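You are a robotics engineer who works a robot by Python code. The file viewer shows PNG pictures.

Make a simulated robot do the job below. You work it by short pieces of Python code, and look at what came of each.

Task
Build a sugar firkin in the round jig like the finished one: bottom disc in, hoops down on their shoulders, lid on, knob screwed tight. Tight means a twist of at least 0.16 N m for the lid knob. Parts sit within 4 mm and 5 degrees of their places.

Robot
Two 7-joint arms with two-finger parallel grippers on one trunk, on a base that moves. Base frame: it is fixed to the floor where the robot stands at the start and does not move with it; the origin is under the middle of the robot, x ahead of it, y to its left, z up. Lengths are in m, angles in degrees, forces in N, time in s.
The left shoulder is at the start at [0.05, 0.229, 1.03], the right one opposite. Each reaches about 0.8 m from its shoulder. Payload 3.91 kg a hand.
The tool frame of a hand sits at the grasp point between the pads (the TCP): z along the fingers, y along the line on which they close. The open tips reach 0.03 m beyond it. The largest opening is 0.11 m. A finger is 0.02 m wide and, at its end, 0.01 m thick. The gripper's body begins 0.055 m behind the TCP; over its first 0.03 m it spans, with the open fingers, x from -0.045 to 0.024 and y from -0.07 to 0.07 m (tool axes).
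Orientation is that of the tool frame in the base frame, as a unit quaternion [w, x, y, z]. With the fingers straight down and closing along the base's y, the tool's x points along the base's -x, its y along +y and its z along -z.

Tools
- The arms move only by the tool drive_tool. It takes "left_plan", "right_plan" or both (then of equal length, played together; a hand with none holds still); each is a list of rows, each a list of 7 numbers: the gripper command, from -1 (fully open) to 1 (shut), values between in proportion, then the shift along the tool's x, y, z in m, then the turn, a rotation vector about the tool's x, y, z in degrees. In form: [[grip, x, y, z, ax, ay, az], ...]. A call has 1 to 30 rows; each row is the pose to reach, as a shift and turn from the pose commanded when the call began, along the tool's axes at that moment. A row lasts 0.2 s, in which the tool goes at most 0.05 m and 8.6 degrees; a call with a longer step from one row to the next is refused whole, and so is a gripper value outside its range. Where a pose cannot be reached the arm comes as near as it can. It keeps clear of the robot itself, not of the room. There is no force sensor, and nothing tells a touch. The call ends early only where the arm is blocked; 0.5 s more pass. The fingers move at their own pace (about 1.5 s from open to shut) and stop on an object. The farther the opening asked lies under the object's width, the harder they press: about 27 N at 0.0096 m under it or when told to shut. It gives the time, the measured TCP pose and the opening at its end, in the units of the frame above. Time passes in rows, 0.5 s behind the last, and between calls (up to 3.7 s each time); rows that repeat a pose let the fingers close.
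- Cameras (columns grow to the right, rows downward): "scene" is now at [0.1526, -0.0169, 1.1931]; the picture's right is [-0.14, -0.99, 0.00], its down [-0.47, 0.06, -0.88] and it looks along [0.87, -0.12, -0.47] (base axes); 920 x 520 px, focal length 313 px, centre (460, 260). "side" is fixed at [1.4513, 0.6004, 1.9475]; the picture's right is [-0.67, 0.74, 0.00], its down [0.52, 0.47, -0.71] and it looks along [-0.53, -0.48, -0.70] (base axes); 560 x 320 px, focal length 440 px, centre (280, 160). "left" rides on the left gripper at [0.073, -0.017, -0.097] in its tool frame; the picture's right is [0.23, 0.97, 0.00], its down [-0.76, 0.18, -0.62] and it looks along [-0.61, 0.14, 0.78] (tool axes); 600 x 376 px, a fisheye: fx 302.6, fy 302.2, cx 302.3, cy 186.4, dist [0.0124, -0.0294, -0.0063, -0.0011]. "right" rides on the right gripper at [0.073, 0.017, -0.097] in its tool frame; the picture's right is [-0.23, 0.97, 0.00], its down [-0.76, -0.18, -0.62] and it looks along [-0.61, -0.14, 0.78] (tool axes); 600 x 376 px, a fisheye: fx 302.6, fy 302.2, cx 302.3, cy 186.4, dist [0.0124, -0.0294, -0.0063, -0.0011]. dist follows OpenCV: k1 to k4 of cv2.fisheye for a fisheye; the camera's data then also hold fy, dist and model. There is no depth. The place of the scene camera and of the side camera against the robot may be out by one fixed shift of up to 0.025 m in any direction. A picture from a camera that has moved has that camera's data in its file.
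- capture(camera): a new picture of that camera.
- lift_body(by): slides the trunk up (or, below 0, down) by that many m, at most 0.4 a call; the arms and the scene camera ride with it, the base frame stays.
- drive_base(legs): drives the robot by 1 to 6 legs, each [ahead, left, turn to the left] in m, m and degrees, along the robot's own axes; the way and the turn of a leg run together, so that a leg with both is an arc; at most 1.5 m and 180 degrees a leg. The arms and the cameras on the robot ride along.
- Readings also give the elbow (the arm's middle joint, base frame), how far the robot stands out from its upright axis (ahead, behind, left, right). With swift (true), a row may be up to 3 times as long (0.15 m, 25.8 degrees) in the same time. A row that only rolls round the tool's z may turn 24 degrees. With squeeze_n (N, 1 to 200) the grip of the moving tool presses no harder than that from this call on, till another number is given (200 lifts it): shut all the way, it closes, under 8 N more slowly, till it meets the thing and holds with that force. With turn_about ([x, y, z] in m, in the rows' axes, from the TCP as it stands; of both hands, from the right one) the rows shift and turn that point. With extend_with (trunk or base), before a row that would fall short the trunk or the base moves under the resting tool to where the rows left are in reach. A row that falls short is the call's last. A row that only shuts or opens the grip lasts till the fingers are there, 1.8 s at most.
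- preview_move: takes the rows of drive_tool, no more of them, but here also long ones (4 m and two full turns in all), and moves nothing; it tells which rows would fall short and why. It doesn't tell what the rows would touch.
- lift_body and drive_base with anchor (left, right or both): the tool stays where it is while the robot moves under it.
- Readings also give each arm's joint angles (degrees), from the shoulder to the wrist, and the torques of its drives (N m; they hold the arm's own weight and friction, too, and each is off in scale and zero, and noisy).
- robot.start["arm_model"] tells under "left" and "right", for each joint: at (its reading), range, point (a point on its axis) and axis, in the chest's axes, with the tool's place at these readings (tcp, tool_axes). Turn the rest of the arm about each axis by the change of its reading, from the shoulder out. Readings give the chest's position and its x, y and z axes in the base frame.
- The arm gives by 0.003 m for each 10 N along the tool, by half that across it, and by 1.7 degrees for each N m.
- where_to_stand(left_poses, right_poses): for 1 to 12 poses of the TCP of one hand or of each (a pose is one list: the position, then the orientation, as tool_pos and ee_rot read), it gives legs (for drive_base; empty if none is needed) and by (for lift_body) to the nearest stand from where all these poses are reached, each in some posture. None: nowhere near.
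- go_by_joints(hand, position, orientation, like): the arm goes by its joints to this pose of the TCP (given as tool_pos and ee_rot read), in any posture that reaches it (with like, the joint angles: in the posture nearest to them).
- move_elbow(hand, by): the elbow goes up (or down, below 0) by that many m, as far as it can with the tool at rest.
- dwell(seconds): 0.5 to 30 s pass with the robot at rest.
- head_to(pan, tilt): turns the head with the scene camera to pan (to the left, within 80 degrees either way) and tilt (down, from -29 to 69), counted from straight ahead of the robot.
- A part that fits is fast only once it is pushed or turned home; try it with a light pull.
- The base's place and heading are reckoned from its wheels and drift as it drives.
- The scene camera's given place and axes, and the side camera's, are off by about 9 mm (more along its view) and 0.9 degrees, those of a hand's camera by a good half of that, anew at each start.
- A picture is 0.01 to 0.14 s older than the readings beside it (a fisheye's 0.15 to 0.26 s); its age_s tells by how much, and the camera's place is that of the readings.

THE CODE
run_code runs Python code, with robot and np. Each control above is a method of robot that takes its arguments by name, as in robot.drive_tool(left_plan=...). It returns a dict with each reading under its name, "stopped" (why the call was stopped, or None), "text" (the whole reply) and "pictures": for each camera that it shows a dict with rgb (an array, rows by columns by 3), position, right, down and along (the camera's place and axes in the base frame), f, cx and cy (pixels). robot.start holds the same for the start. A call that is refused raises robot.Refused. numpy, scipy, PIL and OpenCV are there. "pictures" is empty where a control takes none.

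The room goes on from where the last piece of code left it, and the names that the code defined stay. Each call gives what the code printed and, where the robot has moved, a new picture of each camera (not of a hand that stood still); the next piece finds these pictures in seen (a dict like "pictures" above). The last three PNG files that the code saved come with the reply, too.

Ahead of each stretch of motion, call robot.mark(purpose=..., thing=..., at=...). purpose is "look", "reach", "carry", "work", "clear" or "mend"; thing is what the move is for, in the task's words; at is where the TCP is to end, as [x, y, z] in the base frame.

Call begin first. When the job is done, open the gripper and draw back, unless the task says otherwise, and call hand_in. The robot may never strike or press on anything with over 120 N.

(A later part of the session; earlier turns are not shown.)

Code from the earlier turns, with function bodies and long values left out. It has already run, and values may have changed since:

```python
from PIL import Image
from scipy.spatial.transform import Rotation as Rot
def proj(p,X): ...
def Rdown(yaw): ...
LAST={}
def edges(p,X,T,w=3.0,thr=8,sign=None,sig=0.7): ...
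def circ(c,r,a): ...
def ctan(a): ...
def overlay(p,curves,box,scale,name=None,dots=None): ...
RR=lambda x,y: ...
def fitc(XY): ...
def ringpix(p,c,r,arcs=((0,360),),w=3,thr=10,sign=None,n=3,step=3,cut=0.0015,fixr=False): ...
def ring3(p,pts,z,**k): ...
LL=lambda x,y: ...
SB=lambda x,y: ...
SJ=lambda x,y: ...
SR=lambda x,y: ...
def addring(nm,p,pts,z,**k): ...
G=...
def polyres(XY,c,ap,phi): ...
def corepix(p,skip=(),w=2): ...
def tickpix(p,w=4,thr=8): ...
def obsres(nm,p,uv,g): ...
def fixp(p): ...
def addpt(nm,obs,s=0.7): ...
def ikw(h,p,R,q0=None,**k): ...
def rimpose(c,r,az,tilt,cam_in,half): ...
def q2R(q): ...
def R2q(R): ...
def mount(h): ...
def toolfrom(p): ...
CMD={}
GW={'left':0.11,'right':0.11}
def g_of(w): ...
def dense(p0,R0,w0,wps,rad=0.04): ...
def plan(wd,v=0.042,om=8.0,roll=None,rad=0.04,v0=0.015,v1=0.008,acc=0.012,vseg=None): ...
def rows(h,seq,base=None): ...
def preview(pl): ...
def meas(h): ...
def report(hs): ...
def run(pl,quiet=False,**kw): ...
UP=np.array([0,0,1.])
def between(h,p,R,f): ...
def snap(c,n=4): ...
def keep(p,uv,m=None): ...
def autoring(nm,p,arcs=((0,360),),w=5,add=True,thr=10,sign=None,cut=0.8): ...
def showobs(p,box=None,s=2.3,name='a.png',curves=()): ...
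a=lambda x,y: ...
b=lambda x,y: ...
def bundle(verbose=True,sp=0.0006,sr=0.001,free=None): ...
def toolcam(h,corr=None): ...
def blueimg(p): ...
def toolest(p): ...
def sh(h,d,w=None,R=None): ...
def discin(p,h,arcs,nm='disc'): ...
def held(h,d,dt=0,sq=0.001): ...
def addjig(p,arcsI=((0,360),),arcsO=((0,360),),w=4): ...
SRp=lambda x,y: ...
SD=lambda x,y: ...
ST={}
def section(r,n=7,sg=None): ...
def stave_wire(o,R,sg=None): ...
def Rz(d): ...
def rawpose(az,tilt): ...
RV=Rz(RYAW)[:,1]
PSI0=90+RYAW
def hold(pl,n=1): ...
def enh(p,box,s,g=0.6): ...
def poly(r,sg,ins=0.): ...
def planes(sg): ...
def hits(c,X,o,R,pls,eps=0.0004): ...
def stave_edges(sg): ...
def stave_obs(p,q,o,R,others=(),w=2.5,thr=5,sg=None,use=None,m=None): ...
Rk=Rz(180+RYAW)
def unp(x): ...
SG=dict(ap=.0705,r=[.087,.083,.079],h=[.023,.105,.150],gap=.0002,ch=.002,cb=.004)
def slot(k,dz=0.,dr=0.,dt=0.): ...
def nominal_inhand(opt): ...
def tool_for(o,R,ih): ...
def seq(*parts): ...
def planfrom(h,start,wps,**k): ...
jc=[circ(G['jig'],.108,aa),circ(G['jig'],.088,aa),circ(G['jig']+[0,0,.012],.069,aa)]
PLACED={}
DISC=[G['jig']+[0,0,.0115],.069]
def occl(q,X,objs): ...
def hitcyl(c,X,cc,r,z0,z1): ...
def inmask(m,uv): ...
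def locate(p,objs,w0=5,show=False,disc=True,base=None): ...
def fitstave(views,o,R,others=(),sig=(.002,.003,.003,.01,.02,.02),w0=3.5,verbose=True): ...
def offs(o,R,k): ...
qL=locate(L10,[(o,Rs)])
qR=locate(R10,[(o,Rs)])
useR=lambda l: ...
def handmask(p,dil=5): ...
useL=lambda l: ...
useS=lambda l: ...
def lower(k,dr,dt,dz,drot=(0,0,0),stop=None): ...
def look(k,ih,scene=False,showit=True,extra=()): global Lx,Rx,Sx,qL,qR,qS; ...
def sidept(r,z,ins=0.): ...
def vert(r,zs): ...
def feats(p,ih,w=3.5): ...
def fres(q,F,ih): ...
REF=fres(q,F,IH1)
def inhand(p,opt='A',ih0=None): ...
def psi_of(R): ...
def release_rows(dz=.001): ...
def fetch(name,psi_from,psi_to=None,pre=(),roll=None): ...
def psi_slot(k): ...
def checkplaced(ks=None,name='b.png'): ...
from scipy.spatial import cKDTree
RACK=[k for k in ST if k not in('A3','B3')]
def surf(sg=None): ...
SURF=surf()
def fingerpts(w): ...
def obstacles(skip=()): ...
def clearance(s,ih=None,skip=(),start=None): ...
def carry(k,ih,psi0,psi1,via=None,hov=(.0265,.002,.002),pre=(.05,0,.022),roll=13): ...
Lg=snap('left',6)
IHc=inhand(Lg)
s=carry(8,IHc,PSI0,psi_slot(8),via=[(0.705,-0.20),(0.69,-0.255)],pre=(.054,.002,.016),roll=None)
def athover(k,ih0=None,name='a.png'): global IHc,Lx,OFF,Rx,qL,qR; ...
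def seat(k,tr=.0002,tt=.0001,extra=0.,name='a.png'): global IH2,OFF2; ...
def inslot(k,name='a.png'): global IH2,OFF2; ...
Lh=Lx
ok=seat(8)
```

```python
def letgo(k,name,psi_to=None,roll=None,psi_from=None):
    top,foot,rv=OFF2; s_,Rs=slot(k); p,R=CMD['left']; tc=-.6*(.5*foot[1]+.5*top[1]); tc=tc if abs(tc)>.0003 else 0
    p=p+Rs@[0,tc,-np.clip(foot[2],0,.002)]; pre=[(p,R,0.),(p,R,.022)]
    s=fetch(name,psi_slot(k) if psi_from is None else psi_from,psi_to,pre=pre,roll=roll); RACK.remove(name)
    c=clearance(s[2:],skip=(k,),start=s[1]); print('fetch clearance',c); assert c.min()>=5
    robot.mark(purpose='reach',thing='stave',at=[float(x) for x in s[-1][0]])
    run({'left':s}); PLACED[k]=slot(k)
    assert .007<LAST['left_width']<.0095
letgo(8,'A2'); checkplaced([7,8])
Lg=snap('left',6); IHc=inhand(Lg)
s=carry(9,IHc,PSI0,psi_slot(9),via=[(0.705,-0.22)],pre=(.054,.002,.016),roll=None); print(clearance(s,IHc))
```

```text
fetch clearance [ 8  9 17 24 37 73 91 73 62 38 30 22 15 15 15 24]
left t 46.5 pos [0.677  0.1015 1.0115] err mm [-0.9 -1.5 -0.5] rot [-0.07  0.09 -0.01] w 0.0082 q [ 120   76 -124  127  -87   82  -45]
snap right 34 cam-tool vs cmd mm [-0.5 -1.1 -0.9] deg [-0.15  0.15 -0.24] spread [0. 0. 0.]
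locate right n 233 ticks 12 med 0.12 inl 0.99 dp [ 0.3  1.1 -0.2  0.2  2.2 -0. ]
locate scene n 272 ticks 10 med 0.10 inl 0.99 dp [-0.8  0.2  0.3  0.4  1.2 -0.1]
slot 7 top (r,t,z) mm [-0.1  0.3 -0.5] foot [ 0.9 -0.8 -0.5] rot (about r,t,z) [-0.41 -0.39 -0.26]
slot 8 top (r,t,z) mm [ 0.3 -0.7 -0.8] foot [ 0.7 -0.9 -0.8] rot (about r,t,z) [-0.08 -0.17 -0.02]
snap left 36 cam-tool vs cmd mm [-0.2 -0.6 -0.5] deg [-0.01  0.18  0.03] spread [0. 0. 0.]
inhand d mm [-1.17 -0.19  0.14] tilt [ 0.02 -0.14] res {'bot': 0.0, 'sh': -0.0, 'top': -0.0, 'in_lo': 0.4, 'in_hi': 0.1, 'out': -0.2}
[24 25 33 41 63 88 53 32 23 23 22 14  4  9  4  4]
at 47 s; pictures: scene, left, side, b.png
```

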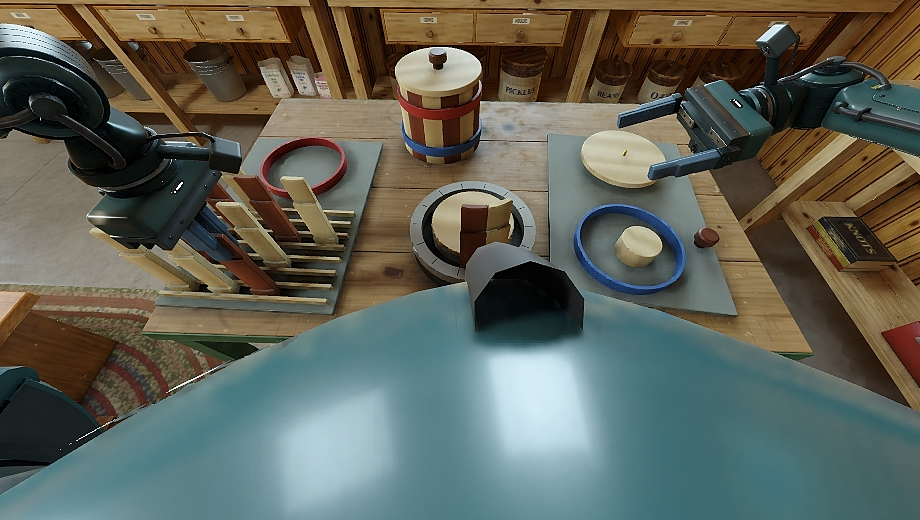

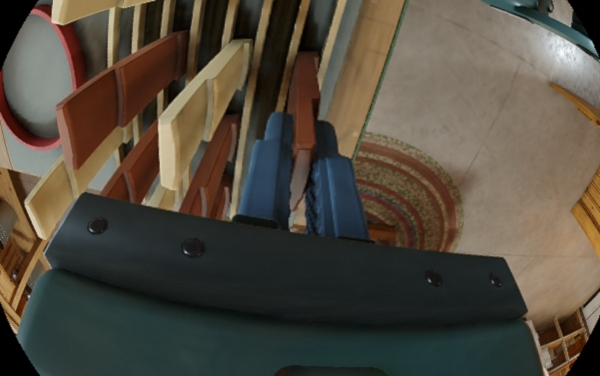

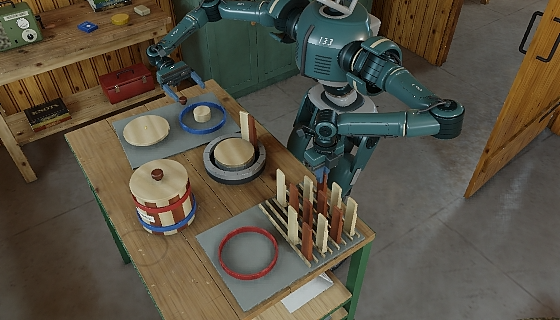

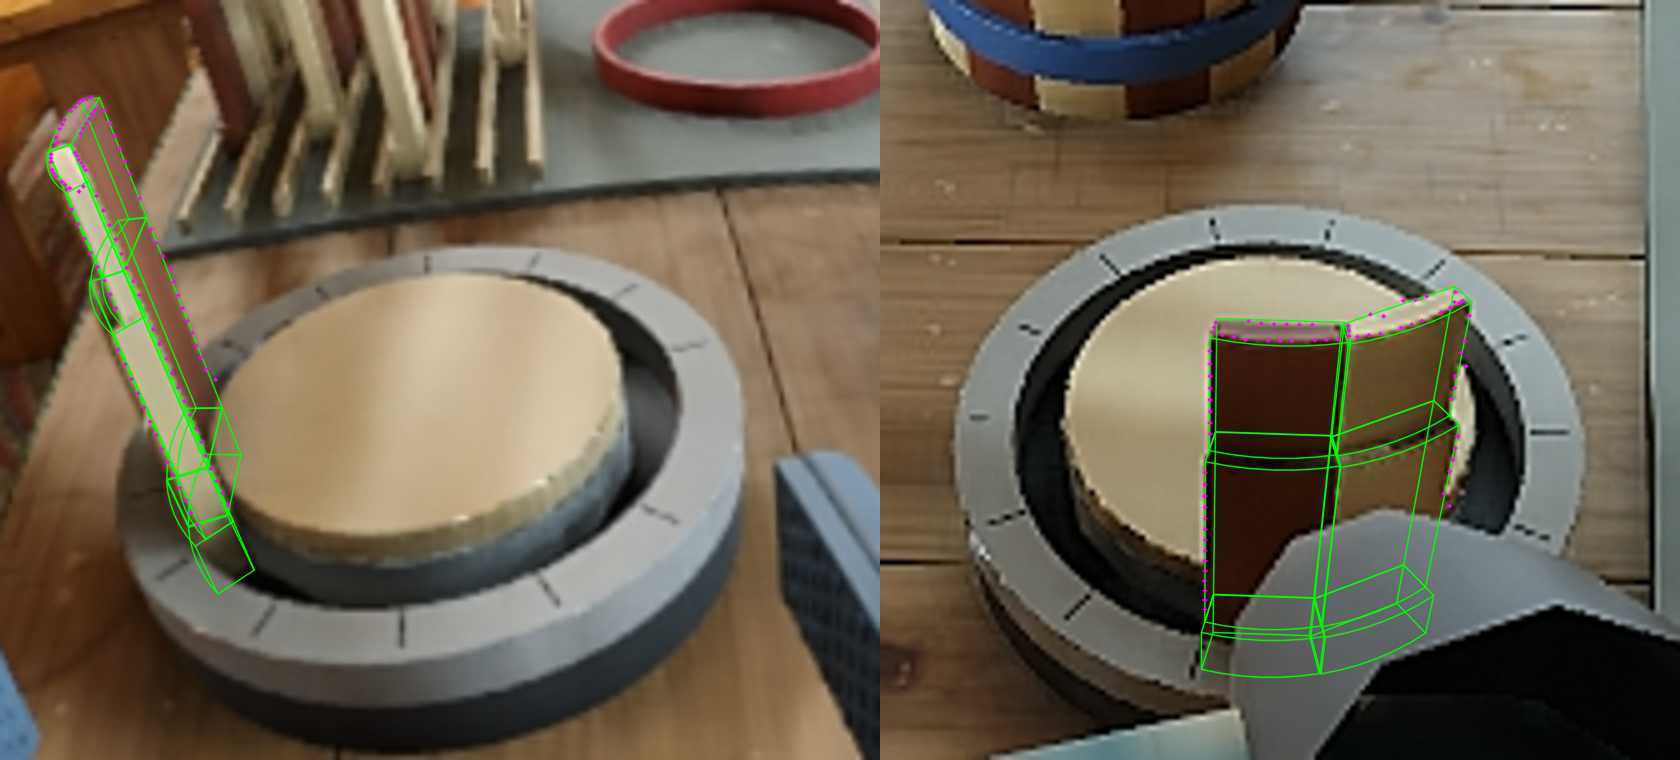

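```python
def bestcarry(k,psi0,psi1,vias,roll=None,pres=((.054,.002,.016),(.054,.003,.022)),hov=(.0265,.002,.002),need=9):
    best=None
    for via in vias:
        for pre in pres:
            s=carry(k,IHc,psi0,psi1,via=via,pre=pre,roll=roll,hov=hov); c=clearance(s,IHc); L=np.linalg.norm(np.diff([x[0] for x in s],axis=0),axis=1).sum()
            sc=min(c[:-3].min(),need+3)+min(c[-3],7)*.5+min(c[-2:].min(),3)-L*40
            if best is None or sc>best[0]: best=(sc,s,c,via,pre)
    print('via',best[3],'pre',best[4],'clear',best[2]); assert best[2][:-3].min()>=need-2 and best[2].min()>=2
    return best[1]
def gohover(k,s):
    global Lh
    robot.mark(purpose='carry',thing='stave',at=[float(x) for x in s[-1][0]])
    run(hold({'left':s},2)); athover(k); Lh=Lx
s=bestcarry(9,PSI0,psi_slot(9),[[(0.705,-0.24)],[(0.715,-0.26)],[(0.71,-0.2),(0.705,-0.28)]],roll=12)
try: gohover(9,s)
except robot.Refused as e: print('refused',e)
```

```text
via [(0.71, -0.2), (0.705, -0.28)] pre (0.054, 0.002, 0.016) clear [24 25 33 39 58 87 61 35 27 23 25 26 20 14 12  4  4]
left t 50.4 pos [ 0.6625 -0.2928  1.054 ] err mm [-0.5 -0.5 -0.5] rot [0.32 0.23 0.18] w 0.0082 q [ 113   -1 -110   89  -65   72   40]
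snap left 37 cam-tool vs cmd mm [ 0.4 -1.  -1.1] deg [0.28 0.21 0.13] spread [0. 0. 0.]
snap right 38 cam-tool vs cmd mm [-0.6 -1.2 -1. ] deg [-0.15  0.15 -0.25] spread [0. 0. 0.]
locate left n 194 ticks 5 med 0.13 inl 0.99 dp [ 0.6 -0.1  0.  -0.3 -0.8 -0.2]
locate right n 203 ticks 11 med 0.14 inl 1.00 dp [ 0.5  0.8 -0.7 -0.2  1.6  0.2]
tool true-cmd [ 0.  -1.4 -1.1] [0.33 0.2  0.11]
inhand d mm [-1.17 -0.1   1.36] tilt [ 0.05 -0.1 ] res {'bot': -0.1, 'sh': 0.9, 'top': -0.3, 'in_lo': 0.3, 'in_hi': -0.5, 'out': 0.4}
slot 9 top (r,t,z) mm [ 3.   3.1 24.2] foot [ 2.8  2.3 24.2] rot (about r,t,z) [-0.34  0.08  0.11]
  by the right camera: slot 9 top (r,t,z) mm [ 3.9  4.3 24.4] foot [ 4.8  3.4 24.4] rot (about r,t,z) [-0.36 -0.35  0.11]
at 50 s; pictures: scene, left, side, a.png
```

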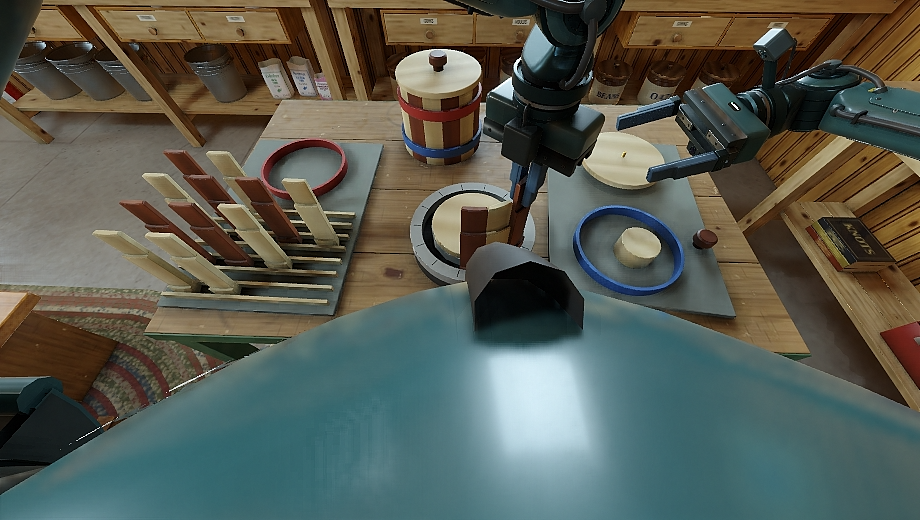

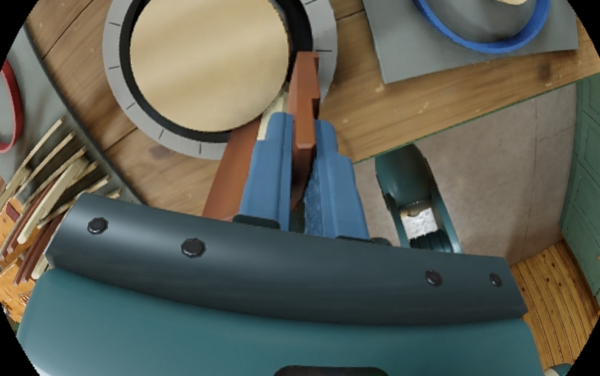

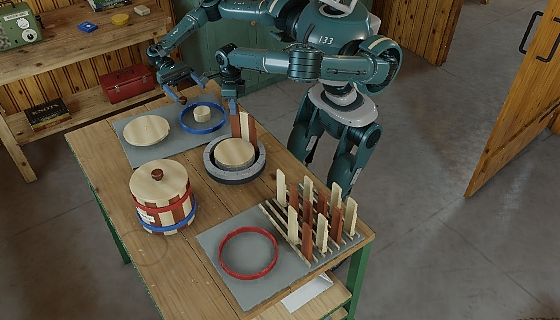

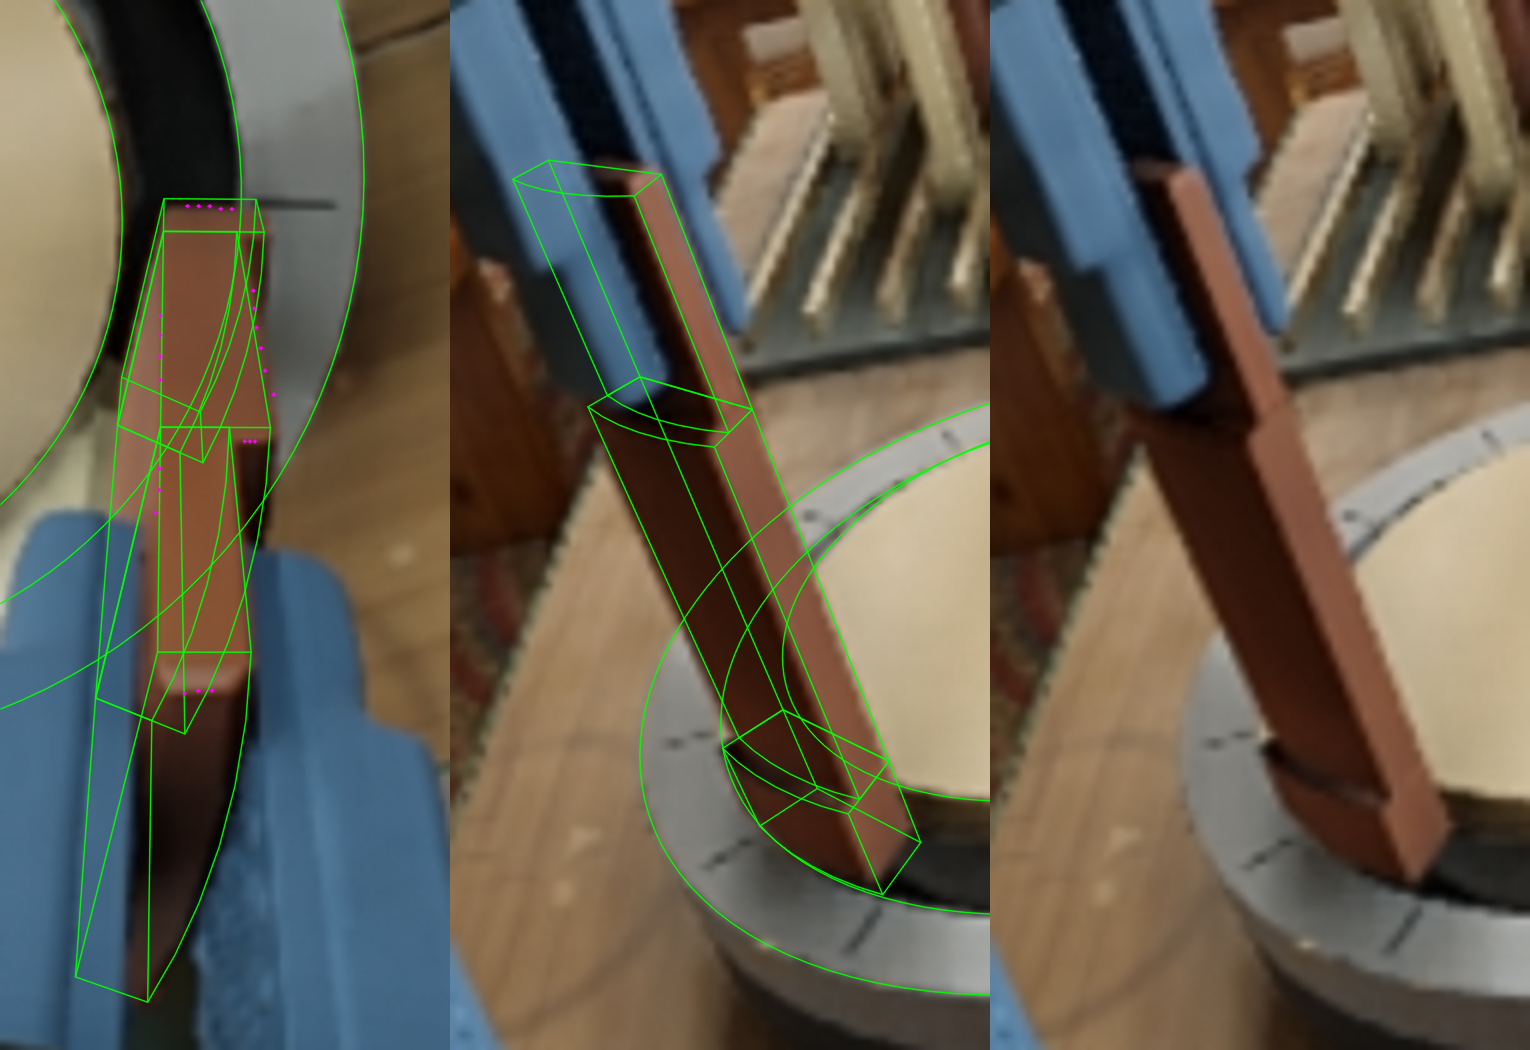

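```python
REF['sh']+=1.0
t,R=toolest(Lx); IHc=inhand(Lx); OFF=offs(t+R@IHc[0],R@IHc[1],9)
ok=seat(9,tt=0.); print(ok)
if ok:
    letgo(9,'C3',roll=12); checkplaced([8,9]); Lg=snap('left',6); IHc=inhand(Lg)
```

```text
inhand d mm [-0.83 -0.14  0.89] tilt [ 0.06 -0.18] res {'bot': -0.0, 'sh': 0.1, 'top': -0.1, 'in_lo': 0.3, 'in_hi': -0.4, 'out': 0.5}
slot 9 top (r,t,z) mm [ 2.9  3.5 24.7] foot [ 2.7  2.4 24.7] rot (about r,t,z) [-0.42  0.09  0.11]
left t 52.2 pos [ 0.6641 -0.2908  1.0289] err mm [ 0.9 -2.2 -0.9] rot [0.42 0.18 0.18] w 0.0082 q [ 111   -1 -112   90  -67   70   41]
snap left 39 cam-tool vs cmd mm [ 1.  -1.9 -0.4] deg [0.32 0.18 0.17] spread [0. 0. 0.]
snap right 40 cam-tool vs cmd mm [-0.5 -1.2 -1. ] deg [-0.15  0.15 -0.25] spread [0. 0. 0.]
locate left n 197 ticks 6 med 0.13 inl 1.00 dp [ 0.7  1.  -0.2 -1.3 -2.4  0.2]
locate right n 203 ticks 11 med 0.14 inl 1.00 dp [ 0.4  0.9 -0.6 -0.1  1.7  0.4]
tool true-cmd [ 0.2 -1.8  0.5] [0.45 0.18 0.07]
slip px {'bot': 0.0, 'sh': -0.0, 'top': 0.0, 'in_lo': 0.1, 'in_hi': 0.0, 'out': -0.0}
slot 9 top (r,t,z) mm [0.5 1.1 1.6] foot [ 0.  -0.2  1.6] rot (about r,t,z) [-0.5   0.18  0.07]
True
fetch clearance [ 10  10  16  25  27  45  81 121  85  49  41  41  40  40  40]
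left t 56.2 pos [0.7609 0.0126 1.0133] err mm [-1.1 -0.4  1.3] rot [0.27 0.21 0.15] w 0.0083 q [ 108   51 -116  108  -82   77  -41]
snap right 41 cam-tool vs cmd mm [-0.6 -1.1 -1. ] deg [-0.15  0.16 -0.25] spread [0. 0. 0.]
locate right n 178 ticks 10 med 0.14 inl 0.96 dp [ 0.5  0.9 -0.5 -0.1  1.5  0.4]
locate scene n 234 ticks 9 med 0.13 inl 0.99 dp [-0.3  0.1 -0.1  0.1  0.7 -1.3]
slot 8 top (r,t,z) mm [ 0.6 -0.4 -0.2] foot [ 1.  -0.5 -0.2] rot (about r,t,z) [-0.04 -0.18  0.22]
slot 9 top (r,t,z) mm [ 0.8 -0.2  0.1] foot [1.8 1.  0.1] rot (about r,t,z) [ 0.46 -0.35  0.16]
snap left 43 cam-tool vs cmd mm [ 0.5 -0.2  0.6] deg [0.22 0.07 0.01] spread [0. 0. 0.]
inhand d mm [ 0.83 -0.05  0.65] tilt [ 0.06 -0.01] res {'bot': -0.1, 'sh': 0.1, 'top': -0.1, 'in_lo': 0.1, 'in_hi': -0.5, 'out': 1.8}
at 56 s; pictures: scene, left, side, a.png, b.png
```

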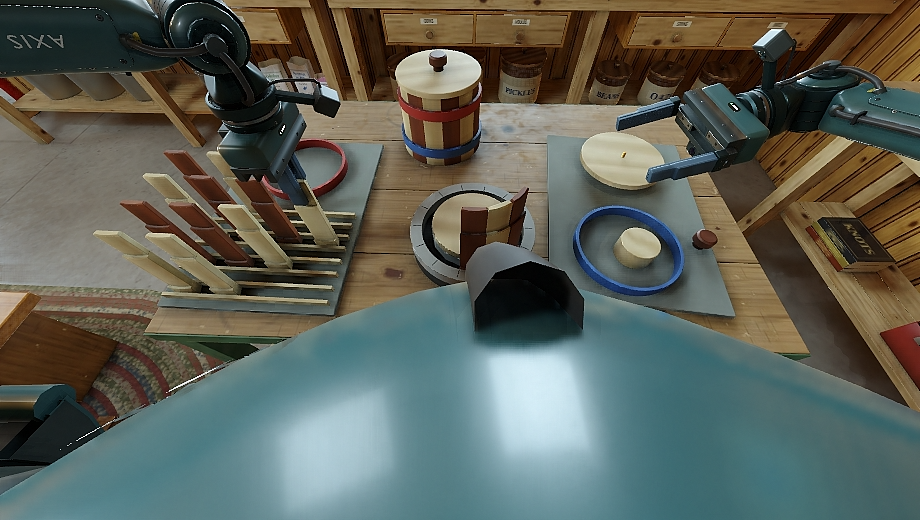

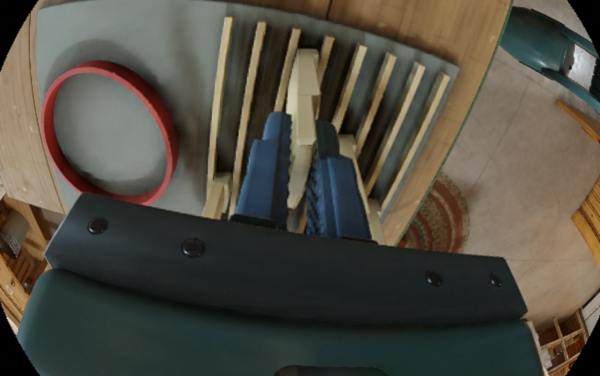

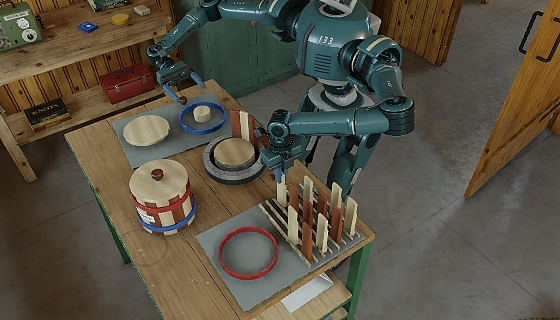

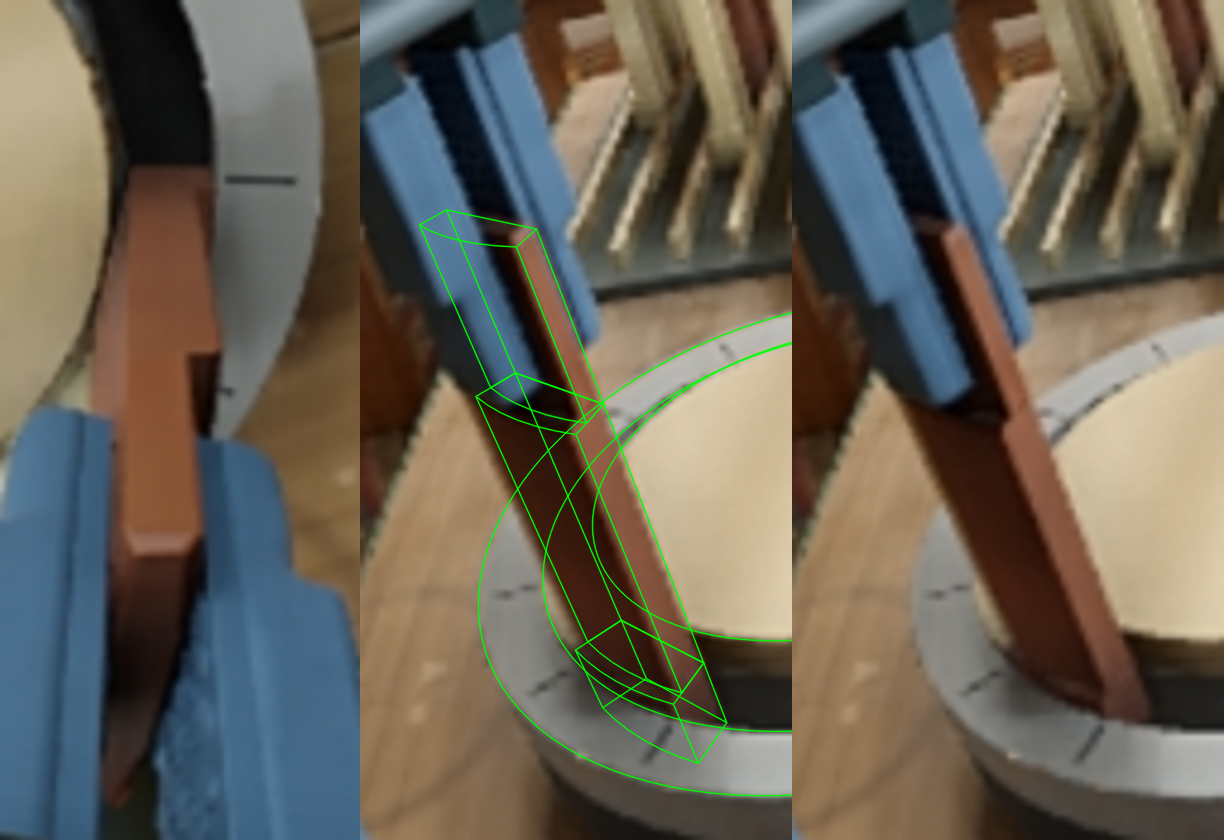

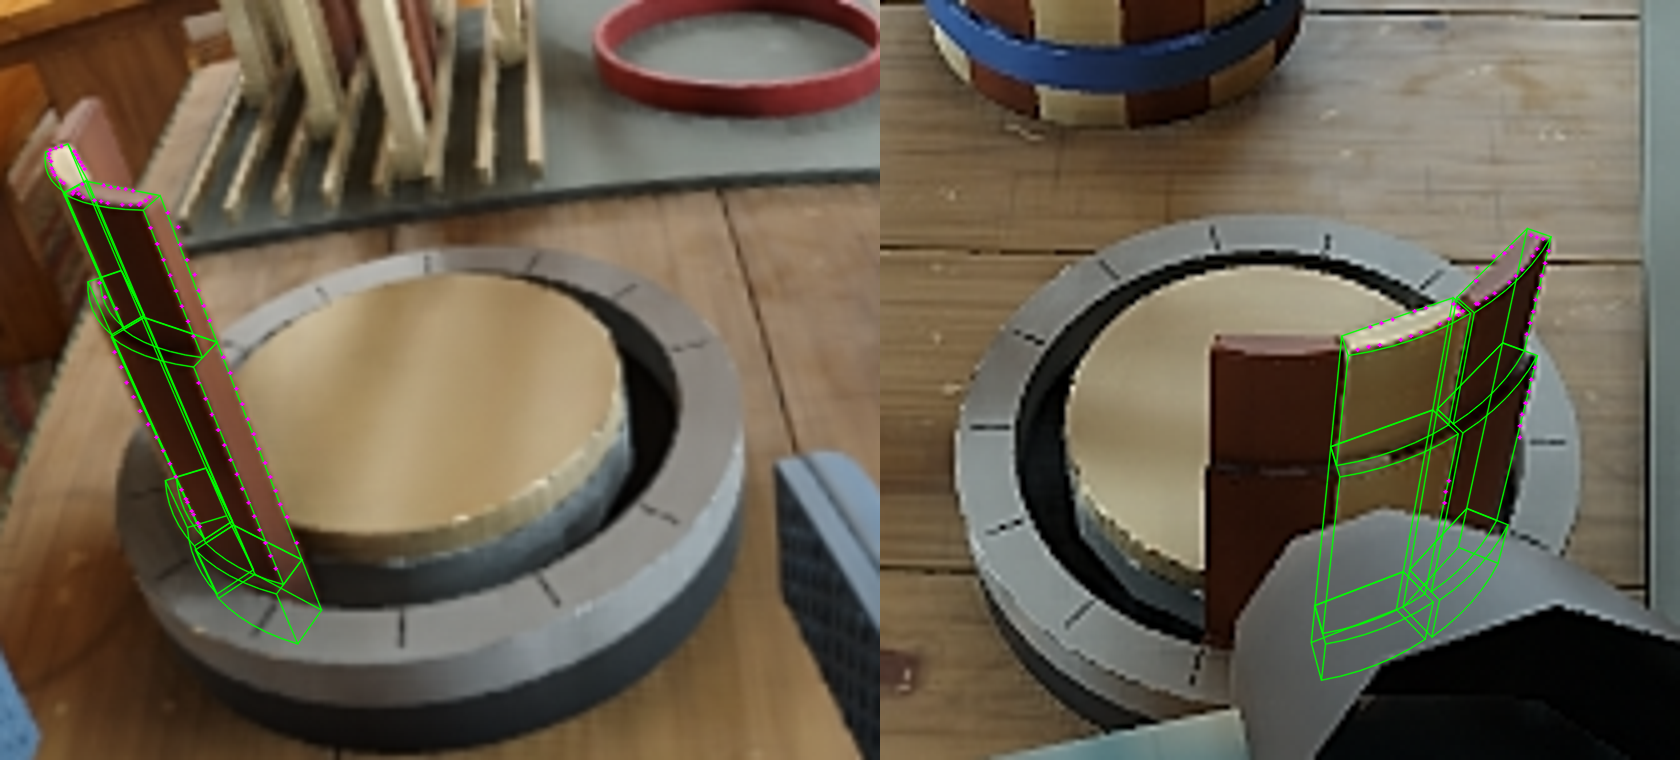

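```python
Lred=Lg
BIAS={'p':np.array([.0002,-.0012,-.0006]),'r':np.array([.25,.18,0.])}
_tf=tool_for
def tool_for(o,R,ih):
    p,Rt=_tf(o,R,ih); return p-BIAS['p'],Rot.from_rotvec(-np.radians(BIAS['r'])).as_matrix()@Rt
s=bestcarry(10,PSI0,psi_slot(10),[[],[(0.73,-0.25)],[(0.735,-0.29)]],roll=12)
gohover(10,s)
```

```text
via [] pre (0.054, 0.003, 0.022) clear [30 31 43 70 41 27 17 17 19 20 16 13 12  3  2]
Traceback (most recent call last):
  File "code45", line 8, in <module>
    gohover(10,s)
    ~~~~~~~^^^^^^
  File "code43", line 14, in gohover
    run(hold({'left':s},2)); athover(k); Lh=Lx
    ~~~^^^^^^^^^^^^^^^^^^^^
  File "code13", line 63, in run
    r=upd(robot.drive_tool(**{h+'_plan':rows(h,s) for h,s in part.items()},**kw))
          ~~~~~~~~~~~~~~~~^^^^^^^^^^^^^^^^^^^^^^^^^^^^^^^^^^^^^^^^^^^^^^^^^^^^^^
Refused: row 5 steps farther than a row can; nothing moved
at 56 s; pictures: scene, side
```

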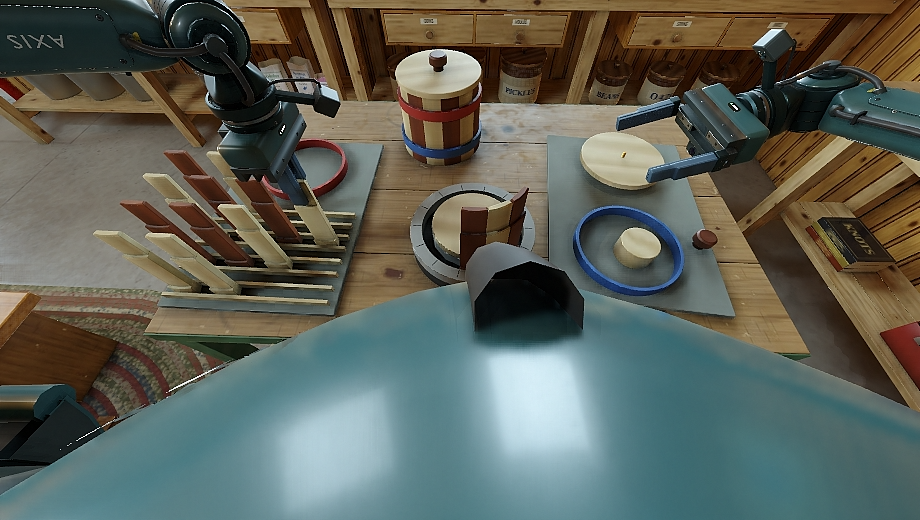

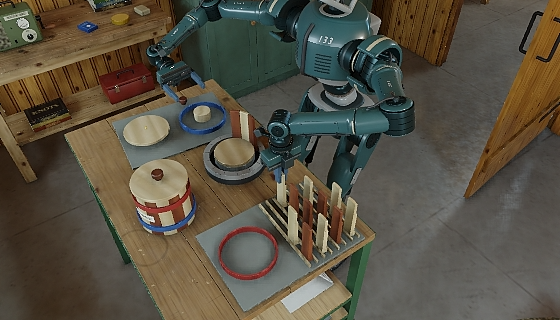

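```python
s=bestcarry(10,PSI0,psi_slot(10),[[],[(0.73,-0.25)],[(0.735,-0.29)]],hov=(.0265,.0025,.0025))
gohover(10,s)
```

```text
via [] pre (0.054, 0.003, 0.022) clear [30 31 42 67 51 29 23 17 18 19 20 14 13 13  4  3]
left t 59.9 pos [ 0.6882 -0.3129  1.0555] err mm [-0.7 -1.8 -0.1] rot [0.28 0.05 0.  ] w 0.0082 q [ 112   -5 -112   79  -63   73   60]
snap left 44 cam-tool vs cmd mm [ 0.6 -1.  -0.1] deg [0.16 0.14 0.05] spread [0. 0. 0.]
snap right 45 cam-tool vs cmd mm [-0.6 -1.2 -0.9] deg [-0.14  0.16 -0.24] spread [0. 0. 0.]
locate left n 167 ticks 4 med 0.14 inl 0.99 dp [ 0.5 -1.1  0.2  0.4 -1.2 -0.6]
locate right n 164 ticks 8 med 0.11 inl 1.00 dp [ 0.4  0.9 -0.4 -0.4  1.7 -0.1]
tool true-cmd [ 1.3 -1.6 -1. ] [0.23 0.11 0.04]
inhand d mm [ 0.82 -0.22  0.45] tilt [0.01 0.01] res {'bot': -0.0, 'sh': nan, 'top': -0.0, 'in_lo': 0.1, 'in_hi': 0.1, 'out': -0.0}
slot 10 top (r,t,z) mm [ 2.2  3.7 26.3] foot [ 2.3  3.9 26.3] rot (about r,t,z) [ 0.09 -0.03  0.04]
  by the right camera: slot 10 top (r,t,z) mm [ 5.1  3.1 25.9] foot [ 5.   3.8 25.9] rot (about r,t,z) [ 0.26  0.03 -0.12]
at 60 s; pictures: scene, left, side, a.png
```

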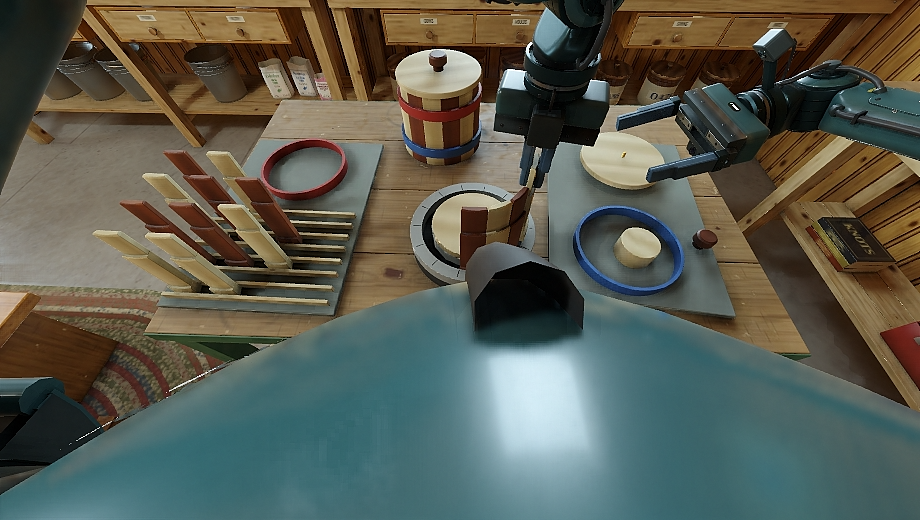

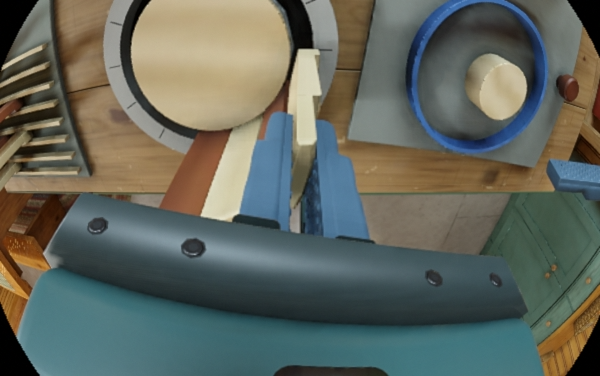

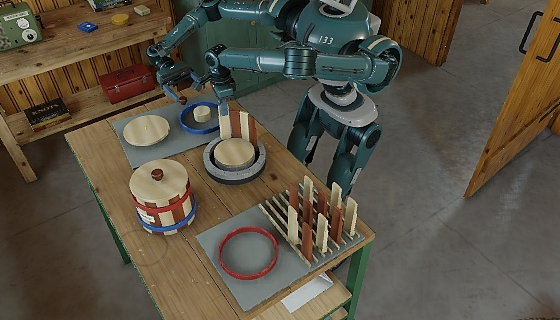

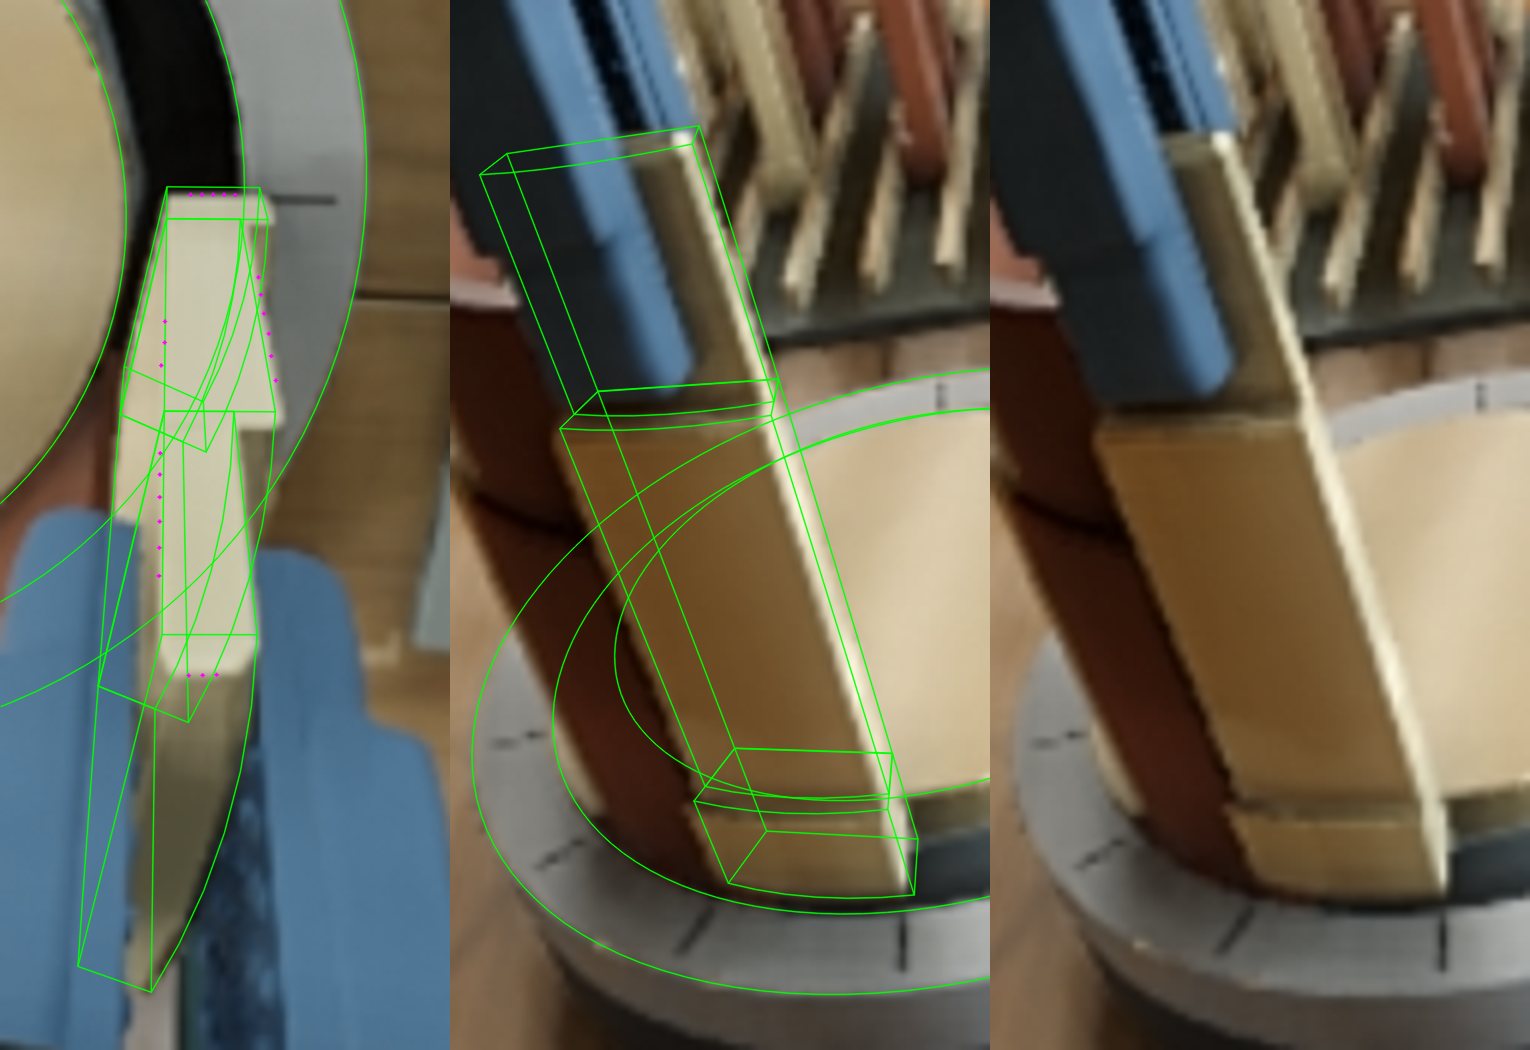

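```python
ok=seat(10,tr=0.,tt=.0002); print(ok)
if ok:
    letgo(10,'C2'); checkplaced([9,10]); Lg=snap('left',6); IHc=inhand(Lg)
```

```text
left t 62.0 pos [ 0.6854 -0.3088  1.0297] err mm [-1.2 -1.2  0.4] rot [0.28 0.05 0.  ] w 0.0082 q [ 110   -5 -113   81  -65   70   61]
snap left 46 cam-tool vs cmd mm [ 0.8 -0.8 -1.1] deg [ 0.22  0.04 -0.04] spread [0. 0. 0.]
snap right 47 cam-tool vs cmd mm [-0.5 -1.2 -1. ] deg [-0.15  0.15 -0.25] spread [0. 0. 0.]
locate left n 169 ticks 5 med 0.12 inl 0.97 dp [ 0.8 -0.2 -0.5 -0.9 -2.1 -1.7]
locate right n 167 ticks 9 med 0.13 inl 0.99 dp [ 0.5  0.9 -0.7 -0.3  1.5 -0.1]
tool true-cmd [ 1.  -1.4 -0.7] [ 0.38  0.06 -0.04]
slip px {'bot': 0.0, 'sh': 0.0, 'top': -0.0, 'in_lo': 0.1, 'in_hi': -0.0, 'out': 0.0}
slot 10 top (r,t,z) mm [-0.1 -0.3  0.3] foot [-0.4 -0.1  0.3] rot (about r,t,z) [ 0.07  0.12 -0.04]
True
fetch clearance [  9   9  14  25  39  41  63  92 126  98  62  38  30  22  16  16  16  25]
left t 66.9 pos [0.778  0.0785 1.0111] err mm [ 0.1  0.4 -0.9] rot [ 0.18  0.14 -0.01] w 0.0082 q [ 110   59 -117  104  -83   78  -53]
snap right 48 cam-tool vs cmd mm [-0.5 -1.1 -0.9] deg [-0.15  0.15 -0.24] spread [0. 0. 0.]
locate right n 158 ticks 9 med 0.15 inl 0.99 dp [ 0.6  1.  -0.2 -0.1  1.2  0.1]
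locate scene n 223 ticks 9 med 0.10 inl 0.98 dp [-0.4  0.1  0.1  0.2  0.5  0.2]
slot 9 top (r,t,z) mm [1.1 0.6 0.2] foot [2.  0.2 0.2] rot (about r,t,z) [-0.15 -0.34 -1.01]
slot 10 top (r,t,z) mm [ 0.6 -1.  -0. ] foot [ 0.7 -2.1  0. ] rot (about r,t,z) [-0.41 -0.01 -0.12]
snap left 50 cam-tool vs cmd mm [ 0.4  0.6 -0.2] deg [0.39 0.24 0.06] spread [0. 0. 0.]
inhand d mm [-0.08 -0.1   0.54] tilt [0.05 0.03] res {'bot': -0.1, 'sh': 0.2, 'top': -0.1, 'in_lo': 0.0, 'in_hi': -0.2, 'out': 0.6}
at 67 s; pictures: scene, left, side, a.png, b.png
```

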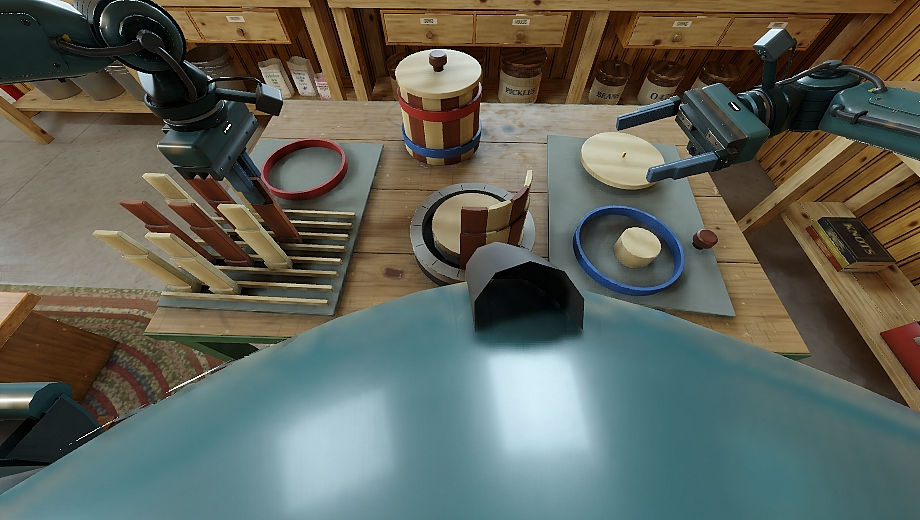

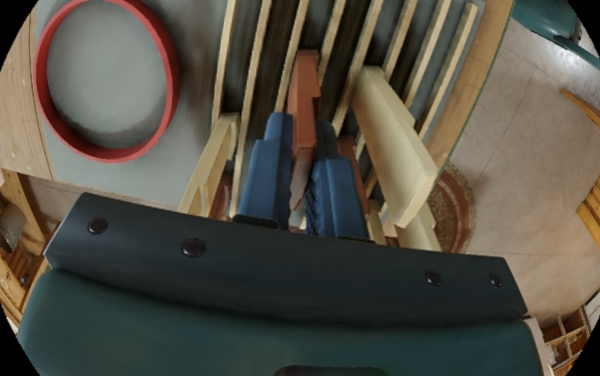

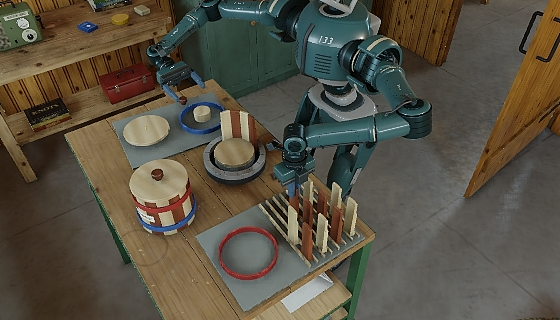

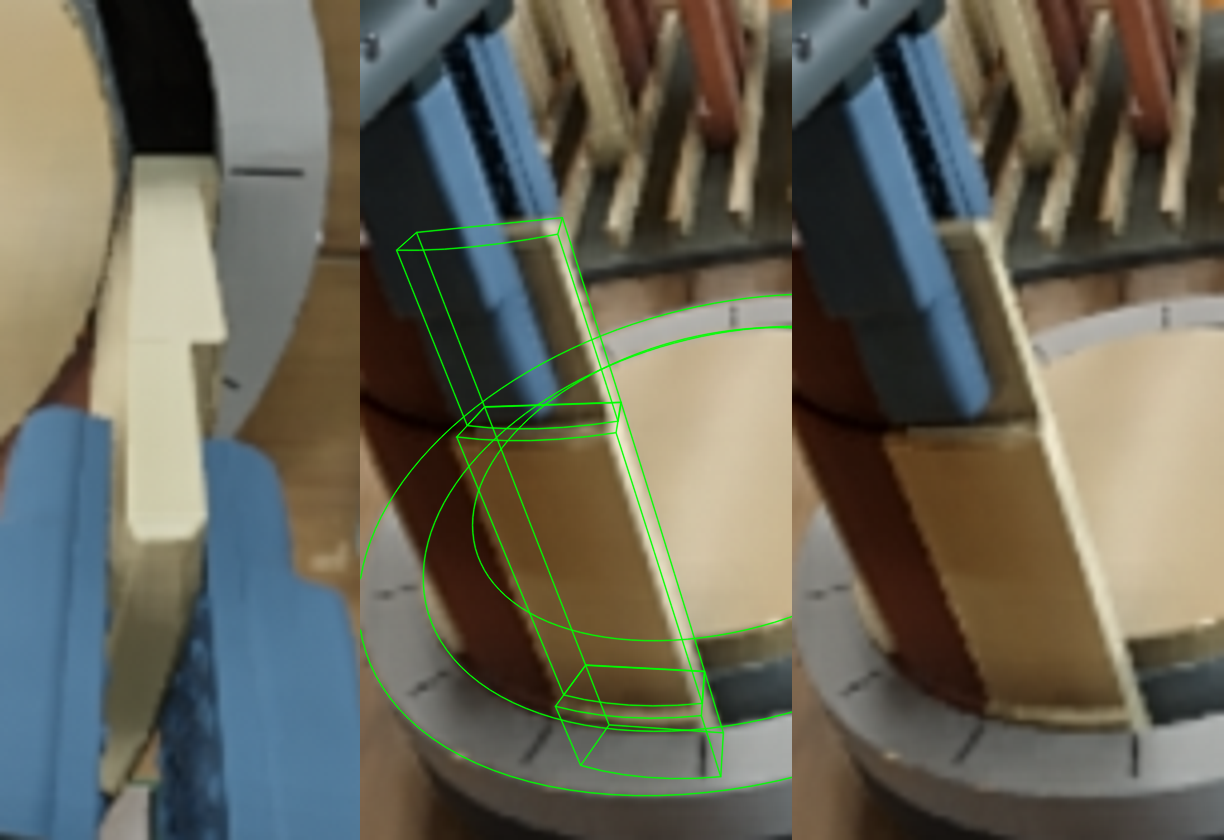

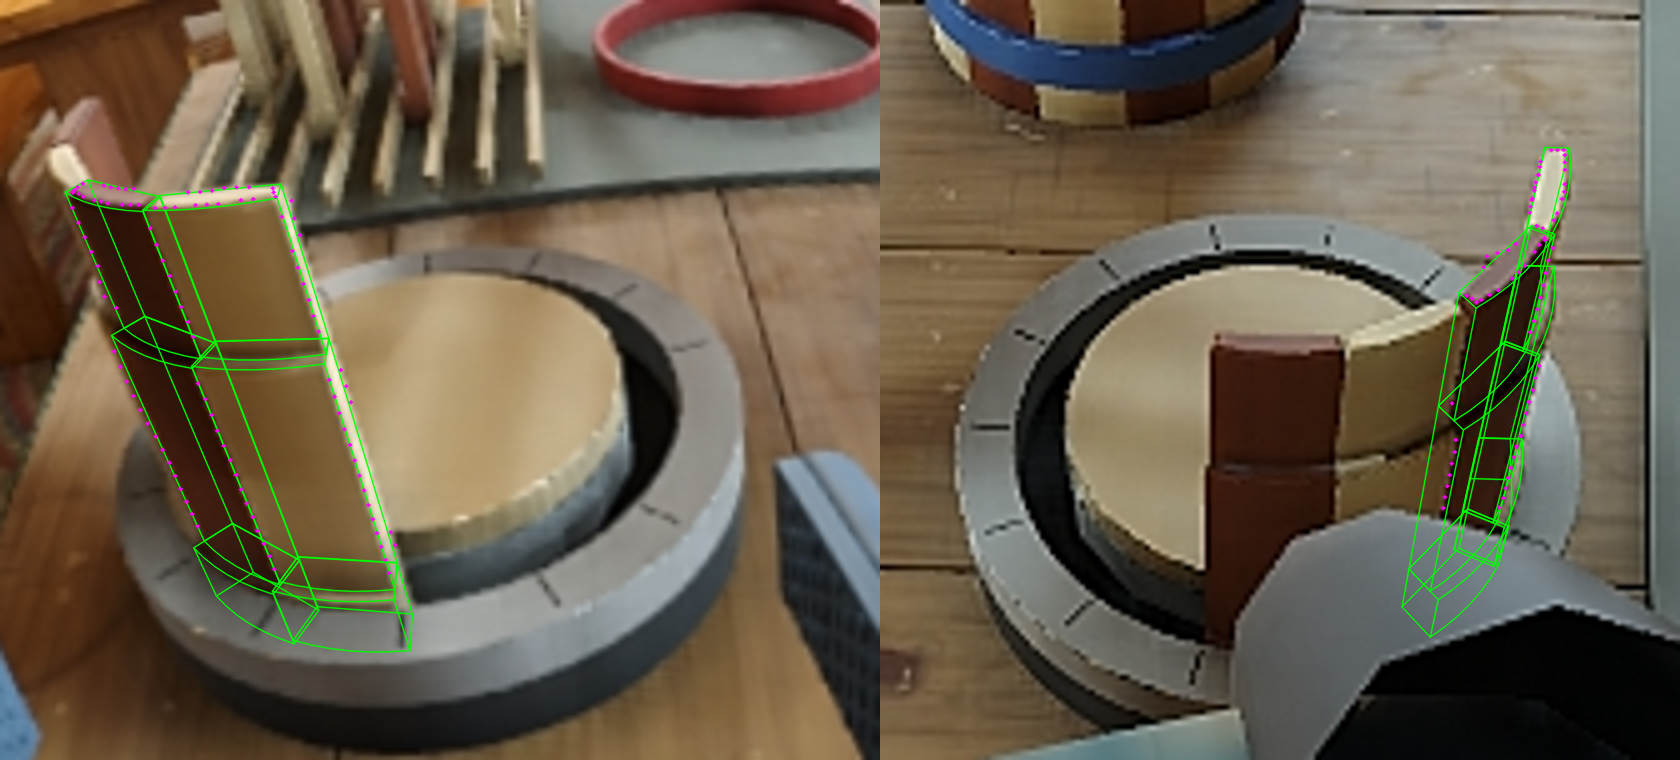

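```python
Lred2=Lg
for k in PLACED: PLACED[k]=slot(k)
BIAS['p']=np.array([.0008,-.0014,-.0007])
s=bestcarry(11,PSI0,psi_slot(11),[[],[(0.745,-0.27)]],hov=(.0265,.0025,.0025))
r=preview({'left':s})
if 'every row' in r['text']: gohover(11,s)
```

```text
via [] pre (0.054, 0.002, 0.016) clear [25 26 34 39 54 77 57 38 27 23 17 18 19 20 21 16 12 11  4  3]
20 rows: every row is in reach
left t 71.4 pos [ 0.7225 -0.318   1.0558] err mm [-0.5 -0.   0.2] rot [-0.16  0.15 -0.17] w 0.0082 q [ 111   -7 -113   70  -60   74   78]
snap left 51 cam-tool vs cmd mm [ 0.4 -0.4 -0.8] deg [-0.03  0.23 -0.16] spread [0. 0. 0.]
snap right 52 cam-tool vs cmd mm [-0.6 -1.1 -1. ] deg [-0.15  0.16 -0.25] spread [0. 0. 0.]
locate left n 137 ticks 3 med 0.12 inl 0.99 dp [ 1.8 -0.1  0.3 -0.6 -3.1 -0.3]
locate right n 135 ticks 9 med 0.11 inl 1.00 dp [ 0.6  1.2 -0.6  0.3  1.2 -0.5]
tool true-cmd [ 0.6 -1.7 -1. ] [ 0.11  0.3  -0.26]
inhand d mm [0.07 0.11 0.44] tilt [ 0.02 -0.01] res {'bot': -0.1, 'sh': 0.3, 'top': -0.1, 'in_lo': 0.0, 'in_hi': -0.6, 'out': 0.4}
slot 11 top (r,t,z) mm [ 3.   2.4 26.2] foot [ 3.5  2.  26.2] rot (about r,t,z) [-0.16 -0.17 -0.26]
  by the right camera: slot 11 top (r,t,z) mm [ 0.   2.  22.4] foot [ 0.5  2.1 22.4] rot (about r,t,z) [ 0.02 -0.19 -0.28]
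at 71 s; pictures: scene, left, side, a.png
```

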